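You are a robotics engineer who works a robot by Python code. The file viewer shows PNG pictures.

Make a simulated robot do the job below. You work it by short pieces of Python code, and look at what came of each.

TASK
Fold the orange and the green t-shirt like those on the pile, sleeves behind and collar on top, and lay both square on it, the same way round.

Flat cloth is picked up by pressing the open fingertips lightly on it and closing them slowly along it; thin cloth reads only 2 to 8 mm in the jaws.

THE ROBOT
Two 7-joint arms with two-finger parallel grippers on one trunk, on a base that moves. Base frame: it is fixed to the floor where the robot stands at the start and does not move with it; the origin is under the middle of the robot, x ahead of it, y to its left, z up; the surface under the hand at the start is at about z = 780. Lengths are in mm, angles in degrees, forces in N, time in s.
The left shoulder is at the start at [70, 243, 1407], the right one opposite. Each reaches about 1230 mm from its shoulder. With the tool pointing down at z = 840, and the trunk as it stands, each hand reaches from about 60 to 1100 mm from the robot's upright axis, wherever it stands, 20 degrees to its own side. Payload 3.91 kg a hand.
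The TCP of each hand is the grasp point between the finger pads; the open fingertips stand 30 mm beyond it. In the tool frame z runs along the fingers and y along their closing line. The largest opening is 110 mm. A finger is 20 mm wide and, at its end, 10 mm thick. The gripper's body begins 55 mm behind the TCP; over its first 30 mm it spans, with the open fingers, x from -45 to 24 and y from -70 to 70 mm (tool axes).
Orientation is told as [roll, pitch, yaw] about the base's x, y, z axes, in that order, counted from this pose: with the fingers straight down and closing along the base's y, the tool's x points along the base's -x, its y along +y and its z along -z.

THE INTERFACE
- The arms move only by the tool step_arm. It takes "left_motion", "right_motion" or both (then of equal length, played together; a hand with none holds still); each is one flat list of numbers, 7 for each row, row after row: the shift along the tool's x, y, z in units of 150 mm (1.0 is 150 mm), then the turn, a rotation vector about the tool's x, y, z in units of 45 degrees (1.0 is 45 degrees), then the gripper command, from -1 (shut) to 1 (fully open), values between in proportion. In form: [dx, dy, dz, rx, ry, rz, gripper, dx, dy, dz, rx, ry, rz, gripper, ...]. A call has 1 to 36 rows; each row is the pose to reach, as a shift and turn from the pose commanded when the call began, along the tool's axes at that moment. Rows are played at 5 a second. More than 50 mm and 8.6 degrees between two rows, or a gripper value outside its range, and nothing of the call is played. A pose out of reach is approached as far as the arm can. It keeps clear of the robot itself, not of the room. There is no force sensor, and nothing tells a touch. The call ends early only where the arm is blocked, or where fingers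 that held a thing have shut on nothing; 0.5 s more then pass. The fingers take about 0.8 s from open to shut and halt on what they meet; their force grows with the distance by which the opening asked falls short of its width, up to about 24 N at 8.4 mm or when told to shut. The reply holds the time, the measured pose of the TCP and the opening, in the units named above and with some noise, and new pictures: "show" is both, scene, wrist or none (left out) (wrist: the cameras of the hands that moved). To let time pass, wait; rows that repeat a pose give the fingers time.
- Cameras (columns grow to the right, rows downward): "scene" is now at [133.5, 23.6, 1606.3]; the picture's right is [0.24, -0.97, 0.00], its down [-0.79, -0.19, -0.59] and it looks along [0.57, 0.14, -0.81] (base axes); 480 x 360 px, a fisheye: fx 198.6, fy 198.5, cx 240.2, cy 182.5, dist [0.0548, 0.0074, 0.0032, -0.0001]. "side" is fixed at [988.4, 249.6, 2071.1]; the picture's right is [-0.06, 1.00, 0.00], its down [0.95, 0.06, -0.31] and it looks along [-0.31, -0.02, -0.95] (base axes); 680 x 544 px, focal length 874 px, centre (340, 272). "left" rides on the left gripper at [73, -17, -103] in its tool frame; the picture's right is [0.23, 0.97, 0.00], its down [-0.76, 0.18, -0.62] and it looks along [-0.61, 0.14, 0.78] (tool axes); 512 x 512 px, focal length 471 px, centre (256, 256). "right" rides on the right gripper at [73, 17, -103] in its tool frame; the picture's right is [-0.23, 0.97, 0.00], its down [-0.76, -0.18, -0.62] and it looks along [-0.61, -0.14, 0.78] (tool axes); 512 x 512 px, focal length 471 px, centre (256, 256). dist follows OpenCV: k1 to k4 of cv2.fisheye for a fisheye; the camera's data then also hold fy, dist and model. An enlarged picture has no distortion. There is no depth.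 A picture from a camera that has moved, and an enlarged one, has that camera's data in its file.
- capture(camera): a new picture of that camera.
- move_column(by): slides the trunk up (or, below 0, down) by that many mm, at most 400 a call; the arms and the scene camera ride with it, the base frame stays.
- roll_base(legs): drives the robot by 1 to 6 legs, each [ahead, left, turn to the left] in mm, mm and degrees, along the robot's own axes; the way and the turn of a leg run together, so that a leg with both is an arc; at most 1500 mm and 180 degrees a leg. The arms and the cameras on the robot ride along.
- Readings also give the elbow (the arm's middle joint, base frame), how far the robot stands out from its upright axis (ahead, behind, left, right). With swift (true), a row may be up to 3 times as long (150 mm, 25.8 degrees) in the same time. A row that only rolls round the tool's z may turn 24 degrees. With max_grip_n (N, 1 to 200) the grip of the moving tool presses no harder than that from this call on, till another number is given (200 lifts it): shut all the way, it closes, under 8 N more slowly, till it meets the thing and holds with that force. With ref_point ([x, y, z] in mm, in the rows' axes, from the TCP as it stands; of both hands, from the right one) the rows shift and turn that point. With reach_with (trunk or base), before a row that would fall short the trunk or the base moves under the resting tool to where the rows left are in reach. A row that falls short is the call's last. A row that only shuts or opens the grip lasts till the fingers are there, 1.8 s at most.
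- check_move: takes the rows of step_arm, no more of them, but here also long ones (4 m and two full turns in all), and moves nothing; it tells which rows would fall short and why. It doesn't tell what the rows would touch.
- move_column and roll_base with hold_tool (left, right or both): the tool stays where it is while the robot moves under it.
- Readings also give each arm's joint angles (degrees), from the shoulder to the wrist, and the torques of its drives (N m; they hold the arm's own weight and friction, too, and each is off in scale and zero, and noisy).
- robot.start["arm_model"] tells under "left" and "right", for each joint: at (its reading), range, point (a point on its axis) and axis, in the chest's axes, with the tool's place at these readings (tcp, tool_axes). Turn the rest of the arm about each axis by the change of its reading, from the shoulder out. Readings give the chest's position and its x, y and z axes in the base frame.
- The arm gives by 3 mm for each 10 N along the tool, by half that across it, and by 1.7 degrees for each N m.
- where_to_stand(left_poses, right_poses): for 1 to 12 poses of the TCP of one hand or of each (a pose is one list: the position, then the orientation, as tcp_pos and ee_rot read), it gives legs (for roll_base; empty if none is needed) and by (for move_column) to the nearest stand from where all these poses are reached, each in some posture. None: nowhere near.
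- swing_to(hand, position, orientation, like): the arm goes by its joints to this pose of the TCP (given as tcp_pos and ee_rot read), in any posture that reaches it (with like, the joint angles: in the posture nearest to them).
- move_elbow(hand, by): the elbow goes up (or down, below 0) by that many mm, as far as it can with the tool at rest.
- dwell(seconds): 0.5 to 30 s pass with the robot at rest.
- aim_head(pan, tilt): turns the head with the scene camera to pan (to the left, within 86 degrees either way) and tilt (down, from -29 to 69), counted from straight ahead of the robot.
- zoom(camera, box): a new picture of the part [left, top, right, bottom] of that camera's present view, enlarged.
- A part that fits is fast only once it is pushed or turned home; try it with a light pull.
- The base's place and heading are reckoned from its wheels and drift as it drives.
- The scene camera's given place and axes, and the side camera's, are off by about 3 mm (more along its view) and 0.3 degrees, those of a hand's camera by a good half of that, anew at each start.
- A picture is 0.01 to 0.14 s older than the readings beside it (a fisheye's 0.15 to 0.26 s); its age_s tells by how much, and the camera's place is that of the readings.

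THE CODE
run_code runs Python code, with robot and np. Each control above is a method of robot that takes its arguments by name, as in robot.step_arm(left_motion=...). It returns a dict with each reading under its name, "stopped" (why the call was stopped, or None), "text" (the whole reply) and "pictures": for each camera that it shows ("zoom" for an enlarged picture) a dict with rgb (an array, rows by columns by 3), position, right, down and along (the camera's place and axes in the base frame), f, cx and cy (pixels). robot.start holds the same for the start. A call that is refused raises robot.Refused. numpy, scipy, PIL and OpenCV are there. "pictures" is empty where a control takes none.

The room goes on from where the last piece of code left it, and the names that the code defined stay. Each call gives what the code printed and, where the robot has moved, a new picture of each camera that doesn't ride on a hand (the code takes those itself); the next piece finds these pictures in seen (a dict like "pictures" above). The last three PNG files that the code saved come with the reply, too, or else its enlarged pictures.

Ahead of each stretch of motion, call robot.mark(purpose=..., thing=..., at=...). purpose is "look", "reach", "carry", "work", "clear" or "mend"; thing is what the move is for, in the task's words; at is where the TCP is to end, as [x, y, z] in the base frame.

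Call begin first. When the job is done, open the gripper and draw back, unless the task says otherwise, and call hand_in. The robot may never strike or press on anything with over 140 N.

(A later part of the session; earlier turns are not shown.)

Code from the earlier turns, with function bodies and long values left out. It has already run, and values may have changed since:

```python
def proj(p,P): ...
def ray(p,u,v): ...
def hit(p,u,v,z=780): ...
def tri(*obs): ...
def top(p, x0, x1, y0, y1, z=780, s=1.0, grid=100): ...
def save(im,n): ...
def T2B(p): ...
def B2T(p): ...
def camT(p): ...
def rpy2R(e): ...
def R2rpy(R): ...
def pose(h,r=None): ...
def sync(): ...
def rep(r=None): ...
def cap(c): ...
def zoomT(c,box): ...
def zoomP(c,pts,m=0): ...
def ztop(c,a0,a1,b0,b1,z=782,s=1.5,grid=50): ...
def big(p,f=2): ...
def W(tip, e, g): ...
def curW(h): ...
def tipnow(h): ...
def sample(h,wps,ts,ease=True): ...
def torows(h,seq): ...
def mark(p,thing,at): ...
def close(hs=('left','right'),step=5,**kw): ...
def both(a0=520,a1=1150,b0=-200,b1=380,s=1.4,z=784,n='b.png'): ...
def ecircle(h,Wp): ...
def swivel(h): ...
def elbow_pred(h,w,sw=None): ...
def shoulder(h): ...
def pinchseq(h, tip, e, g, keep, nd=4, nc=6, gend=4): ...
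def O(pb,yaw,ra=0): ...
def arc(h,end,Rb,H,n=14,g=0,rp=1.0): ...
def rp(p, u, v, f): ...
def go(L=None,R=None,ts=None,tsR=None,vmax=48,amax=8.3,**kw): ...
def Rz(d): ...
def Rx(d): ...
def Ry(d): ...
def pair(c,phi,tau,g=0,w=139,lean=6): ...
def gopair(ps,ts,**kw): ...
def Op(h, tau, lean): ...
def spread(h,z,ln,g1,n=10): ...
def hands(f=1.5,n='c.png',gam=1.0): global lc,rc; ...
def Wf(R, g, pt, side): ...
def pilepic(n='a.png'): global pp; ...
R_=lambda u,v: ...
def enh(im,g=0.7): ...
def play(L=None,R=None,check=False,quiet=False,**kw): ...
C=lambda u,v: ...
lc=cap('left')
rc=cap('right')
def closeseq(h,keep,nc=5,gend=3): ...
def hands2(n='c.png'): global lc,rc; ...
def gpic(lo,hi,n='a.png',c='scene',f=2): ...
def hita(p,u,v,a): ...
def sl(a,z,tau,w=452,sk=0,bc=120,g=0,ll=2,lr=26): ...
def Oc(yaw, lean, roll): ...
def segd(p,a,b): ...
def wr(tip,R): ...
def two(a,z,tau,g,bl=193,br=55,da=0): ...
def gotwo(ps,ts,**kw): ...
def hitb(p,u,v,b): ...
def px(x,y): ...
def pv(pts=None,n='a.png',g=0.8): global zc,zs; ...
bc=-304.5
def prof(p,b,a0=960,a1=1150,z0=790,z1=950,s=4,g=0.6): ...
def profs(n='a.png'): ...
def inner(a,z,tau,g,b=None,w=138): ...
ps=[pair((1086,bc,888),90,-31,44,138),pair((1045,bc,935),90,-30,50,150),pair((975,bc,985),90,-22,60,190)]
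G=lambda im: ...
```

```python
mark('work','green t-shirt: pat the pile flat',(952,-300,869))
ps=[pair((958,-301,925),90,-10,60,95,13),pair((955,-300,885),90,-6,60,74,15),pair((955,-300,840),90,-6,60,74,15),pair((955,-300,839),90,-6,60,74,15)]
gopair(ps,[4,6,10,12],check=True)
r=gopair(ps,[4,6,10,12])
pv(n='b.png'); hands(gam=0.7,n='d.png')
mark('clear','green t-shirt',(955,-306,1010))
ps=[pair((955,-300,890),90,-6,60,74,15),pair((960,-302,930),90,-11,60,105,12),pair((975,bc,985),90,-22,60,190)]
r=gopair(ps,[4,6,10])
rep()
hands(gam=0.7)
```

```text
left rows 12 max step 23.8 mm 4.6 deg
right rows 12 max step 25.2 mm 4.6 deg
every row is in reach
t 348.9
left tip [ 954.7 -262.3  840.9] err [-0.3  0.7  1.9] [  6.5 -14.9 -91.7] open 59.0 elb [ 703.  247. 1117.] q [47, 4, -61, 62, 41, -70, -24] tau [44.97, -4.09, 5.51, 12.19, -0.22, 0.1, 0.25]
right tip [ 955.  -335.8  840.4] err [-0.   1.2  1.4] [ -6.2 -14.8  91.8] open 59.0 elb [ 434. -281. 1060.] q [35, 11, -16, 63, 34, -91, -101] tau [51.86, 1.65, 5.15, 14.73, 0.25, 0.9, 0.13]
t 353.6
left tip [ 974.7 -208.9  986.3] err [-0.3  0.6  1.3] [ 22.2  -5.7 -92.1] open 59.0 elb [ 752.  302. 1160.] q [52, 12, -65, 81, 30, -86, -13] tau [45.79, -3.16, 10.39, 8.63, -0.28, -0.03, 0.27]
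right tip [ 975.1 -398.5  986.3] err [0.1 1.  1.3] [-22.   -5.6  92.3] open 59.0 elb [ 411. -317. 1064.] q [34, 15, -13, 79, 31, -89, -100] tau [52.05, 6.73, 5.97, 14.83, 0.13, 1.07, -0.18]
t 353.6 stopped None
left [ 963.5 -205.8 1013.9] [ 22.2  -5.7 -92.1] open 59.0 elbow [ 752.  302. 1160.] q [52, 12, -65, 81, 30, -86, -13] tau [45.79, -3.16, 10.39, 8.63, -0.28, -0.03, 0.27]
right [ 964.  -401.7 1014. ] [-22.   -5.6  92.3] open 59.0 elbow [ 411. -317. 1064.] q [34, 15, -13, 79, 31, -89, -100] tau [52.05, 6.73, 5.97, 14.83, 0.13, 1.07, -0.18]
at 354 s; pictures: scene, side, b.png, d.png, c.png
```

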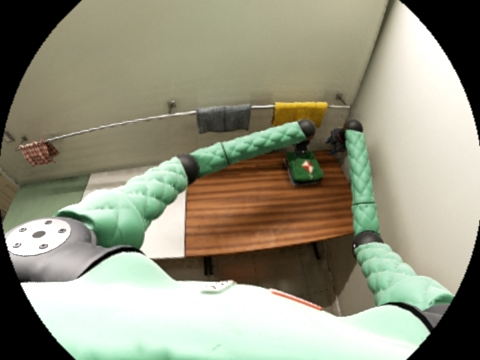

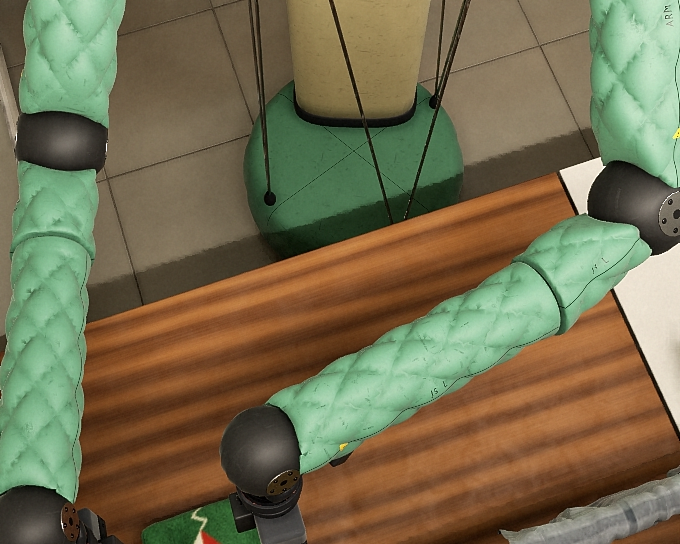

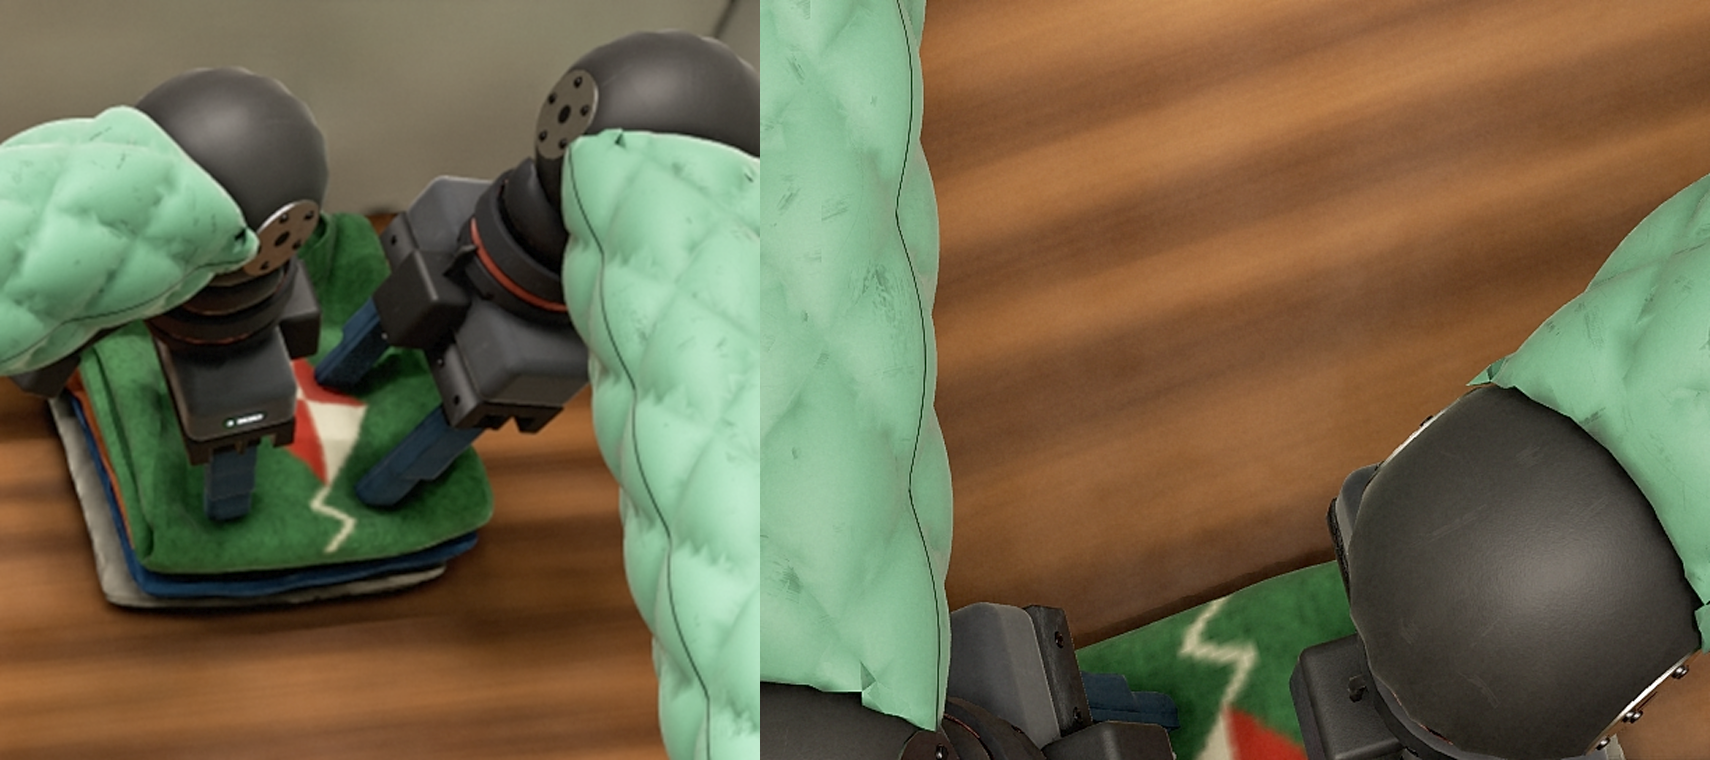

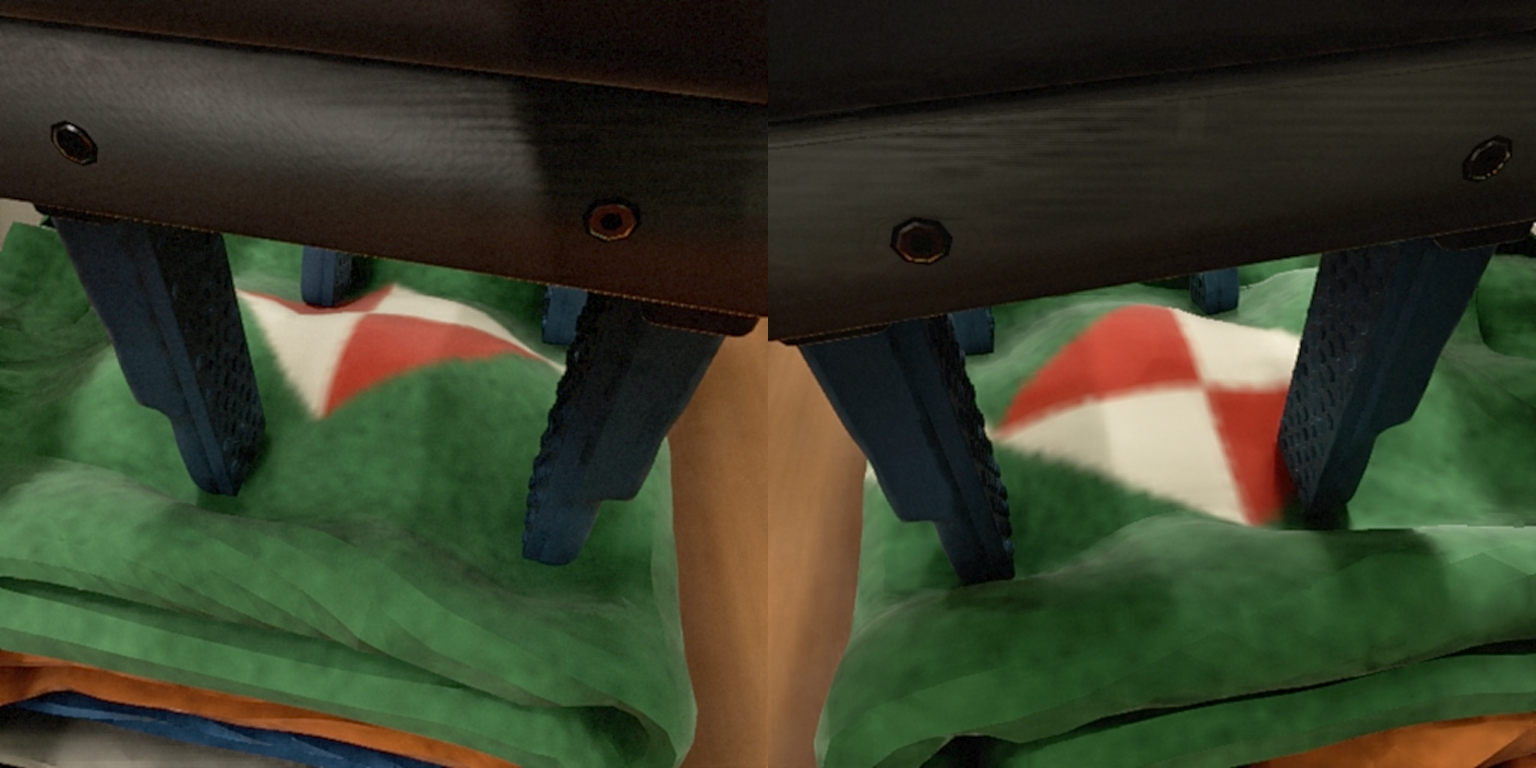

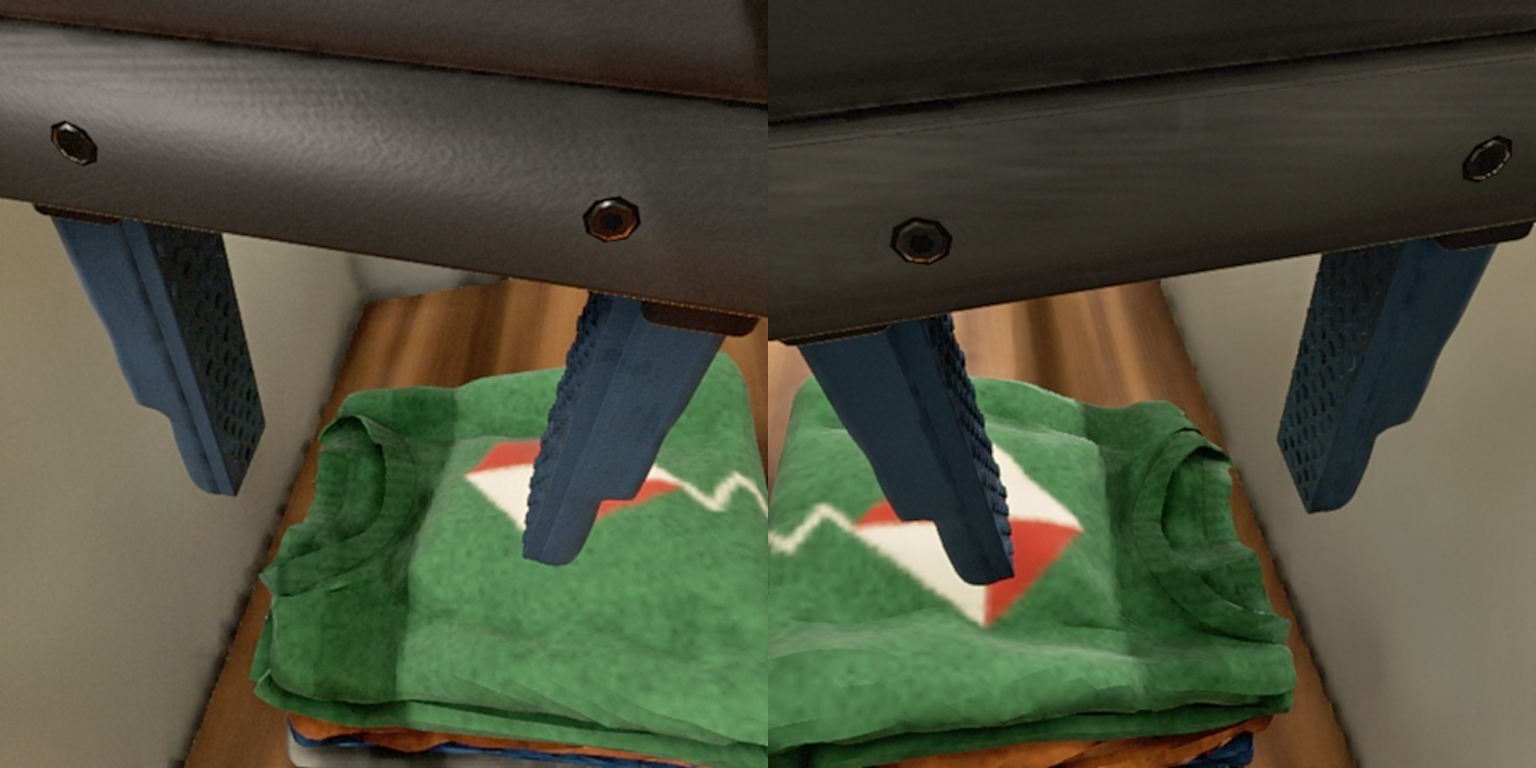

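```python
for nm,l,r_ in [('kite top',(466,476),(1082,530)),('collar L',(260,577),(1230,458)),('collar R',(327,423),(1289,620)),('kite bottom',(683,486),(852,528)),('tail bend1',(720,510),(822,506)),('tail bend2',(737,474),(785,552))]:
    X,e=tri(px(*l),px(*r_)); print(nm,np.round(X),np.round(e,1))
save(G(np.hstack([top(lc,860,1150,-440,-180,852,3,50),top(rc,860,1150,-440,-180,852,3,50)])),'d.png')
mark('clear','green t-shirt',(745,-335,1000))
Lw=[W((760,60,975),Rz(-12)@Op('left',-15,6),90)]
Rw=[W((760,-335,965),Rz(-12)@Op('right',-20,6),90)]
print(elbow_pred('right',Rw[0],25),elbow_pred('right',Rw[0],45))
go(Lw,Rw,[11],check=True)
r=go(Lw,Rw,[11])
rep()
pilepic()
both(840,1150,-450,-170,2.4,848)
```

```text
kite top [1009. -318.  863.] [0.1 0.1]
collar L [1099. -268.  858.] [0.1 0.1]
collar R [1094. -361.  861.] [0.3 0.3]
kite bottom [ 920. -313.  856.] [0.1 0.1]
tail bend1 [ 909. -302.  855.] [0.6 0.6]
tail bend2 [ 900. -322.  852.] [0.7 0.7]
(array([ 219., -308.,  985.]), 660) (array([ 203., -427., 1056.]), 660)
left rows 11 max step 46.7 mm 1.9 deg
right rows 11 max step 30.7 mm 1.7 deg
every row is in reach
t 356.9
left tip [759.5  60.4 976. ] err [-0.5  0.4  1. ] [  15.3   -5.9 -103.5] open 88.9 elb [ 682.  596. 1140.] q [36, 41, -65, 124, 36, -89, -12] tau [27.54, 14.13, 6.88, 10.99, -0.32, -0.01, 0.14]
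right tip [ 759.2 -333.8  966.1] err [-0.8  1.2  1.1] [-20.2  -5.7  80.3] open 88.9 elb [ 216. -286.  980.] q [11, 19, -8, 110, 26, -96, -83] tau [31.22, 10.7, 4.86, 15.06, 0.09, 1.14, 0.2]
t 356.9 stopped None
left [ 752.5   65.1 1004.8] [  15.3   -5.9 -103.5] open 88.9 elbow [ 682.  596. 1140.] q [36, 41, -65, 124, 36, -89, -12] tau [27.54, 14.13, 6.88, 10.99, -0.32, -0.01, 0.14]
right [ 748.5 -334.9  994.1] [-20.2  -5.7  80.3] open 88.9 elbow [ 216. -286.  980.] q [11, 19, -8, 110, 26, -96, -83] tau [31.22, 10.7, 4.86, 15.06, 0.09, 1.14, 0.2]
at 357 s; pictures: scene, side, d.png, a.png, b.png
```

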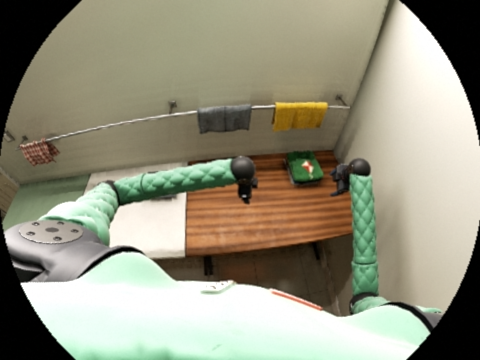

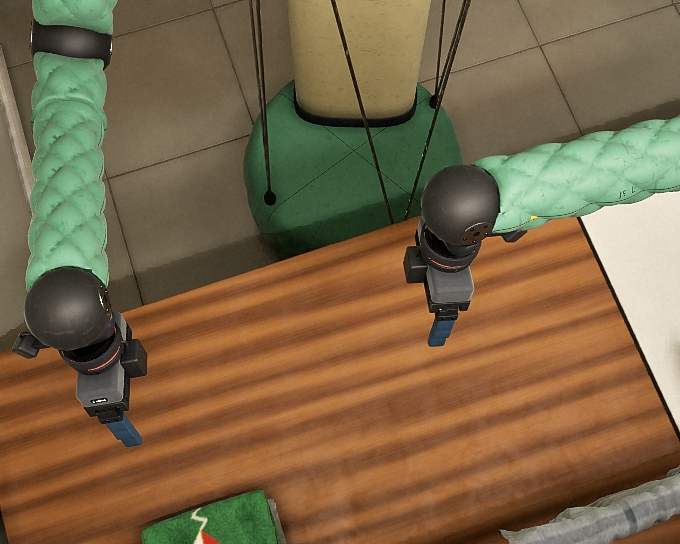

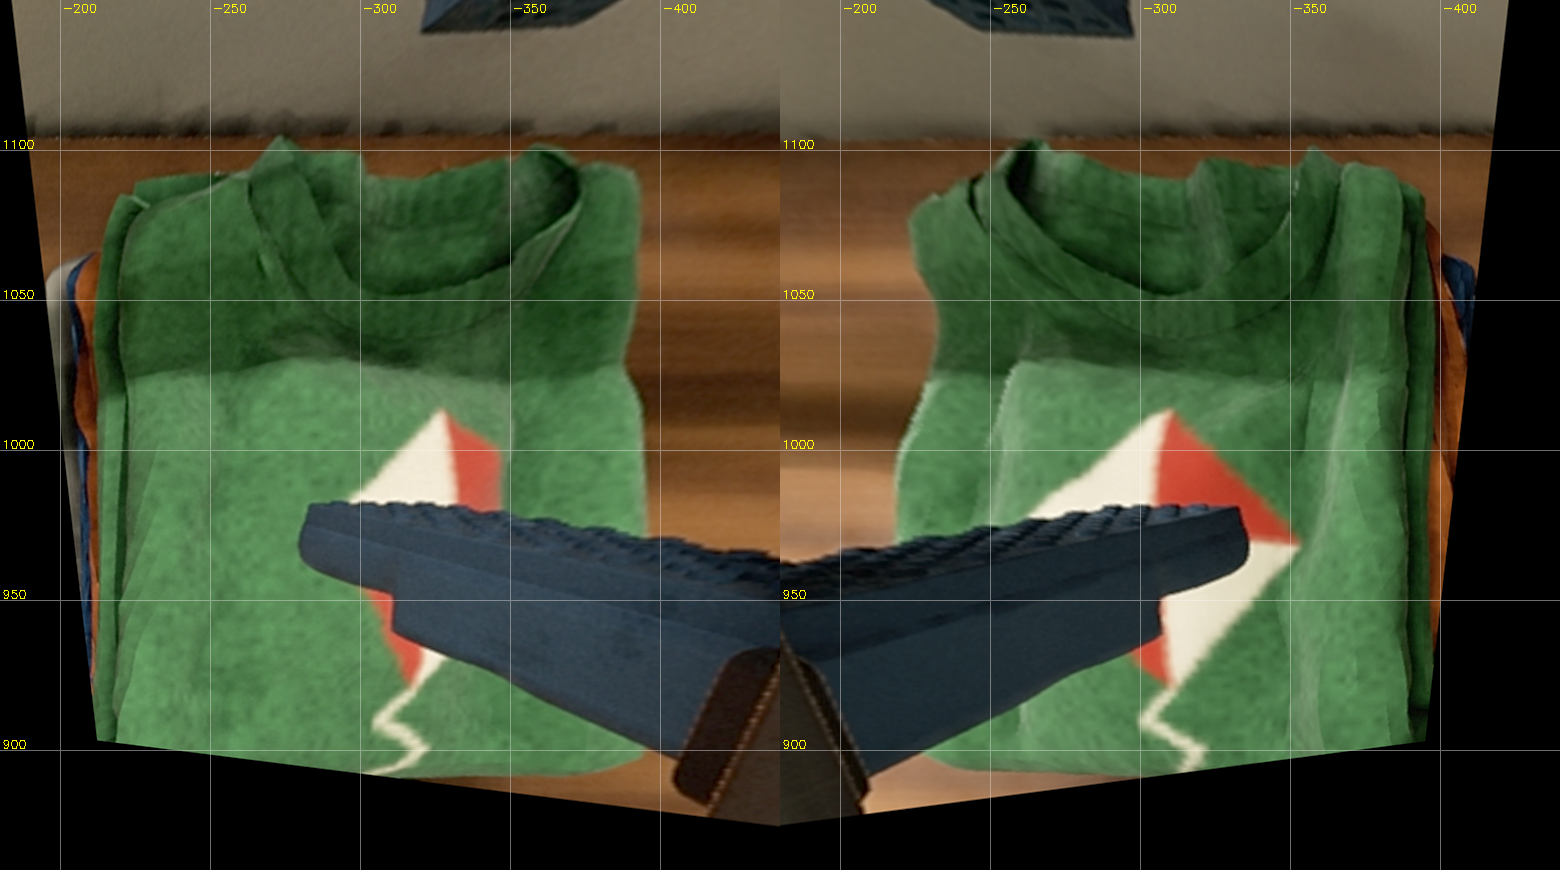

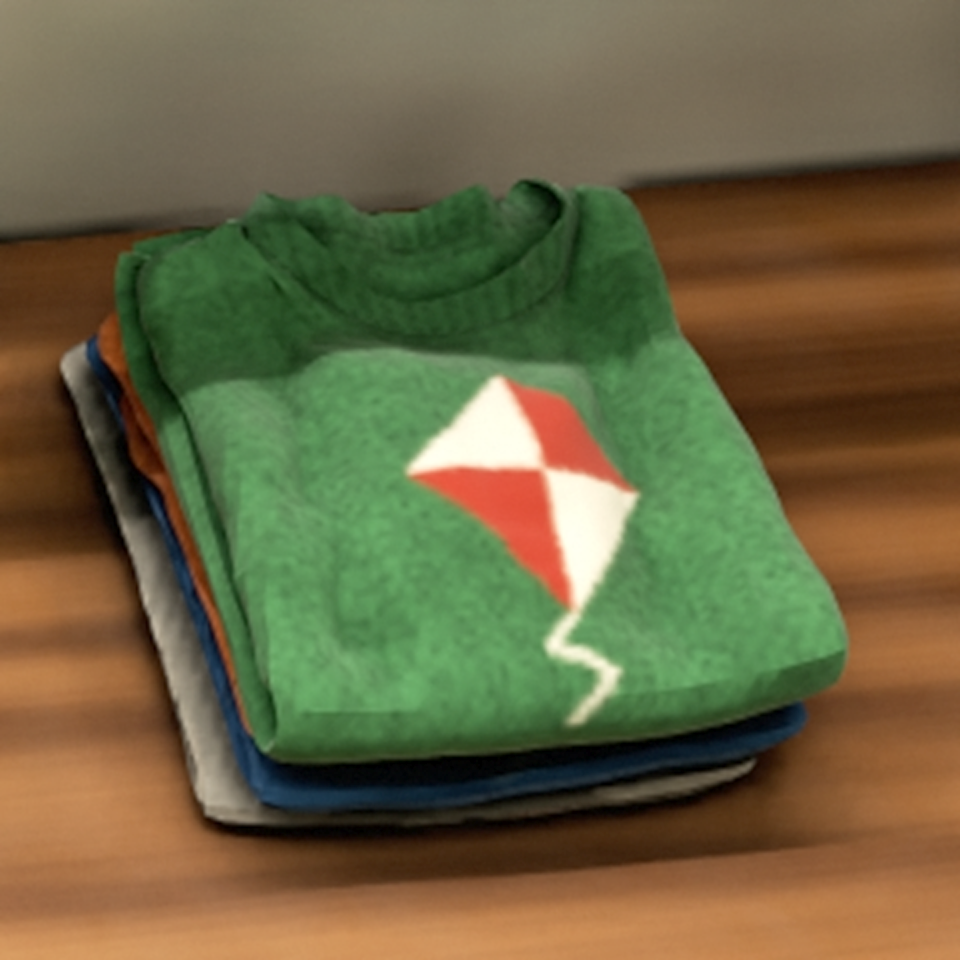

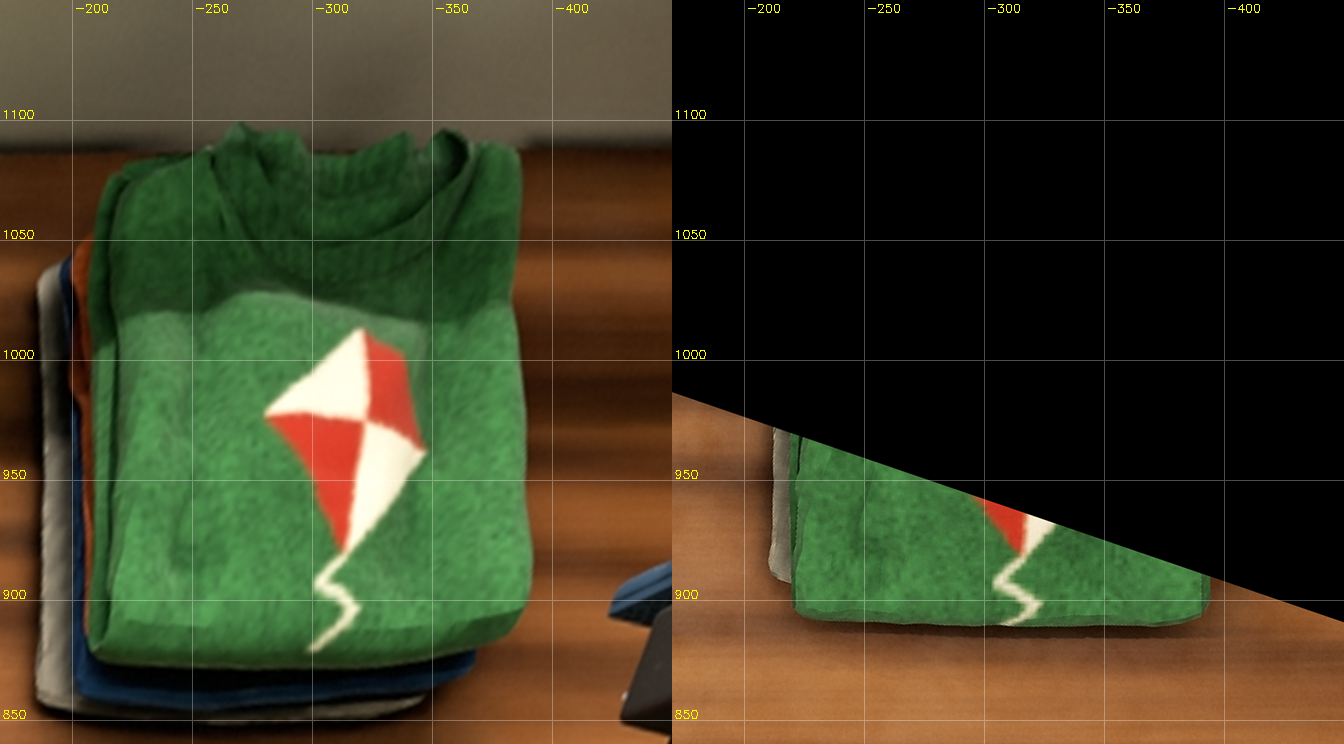

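Request:
hand_in()

```text
Handed in.
```

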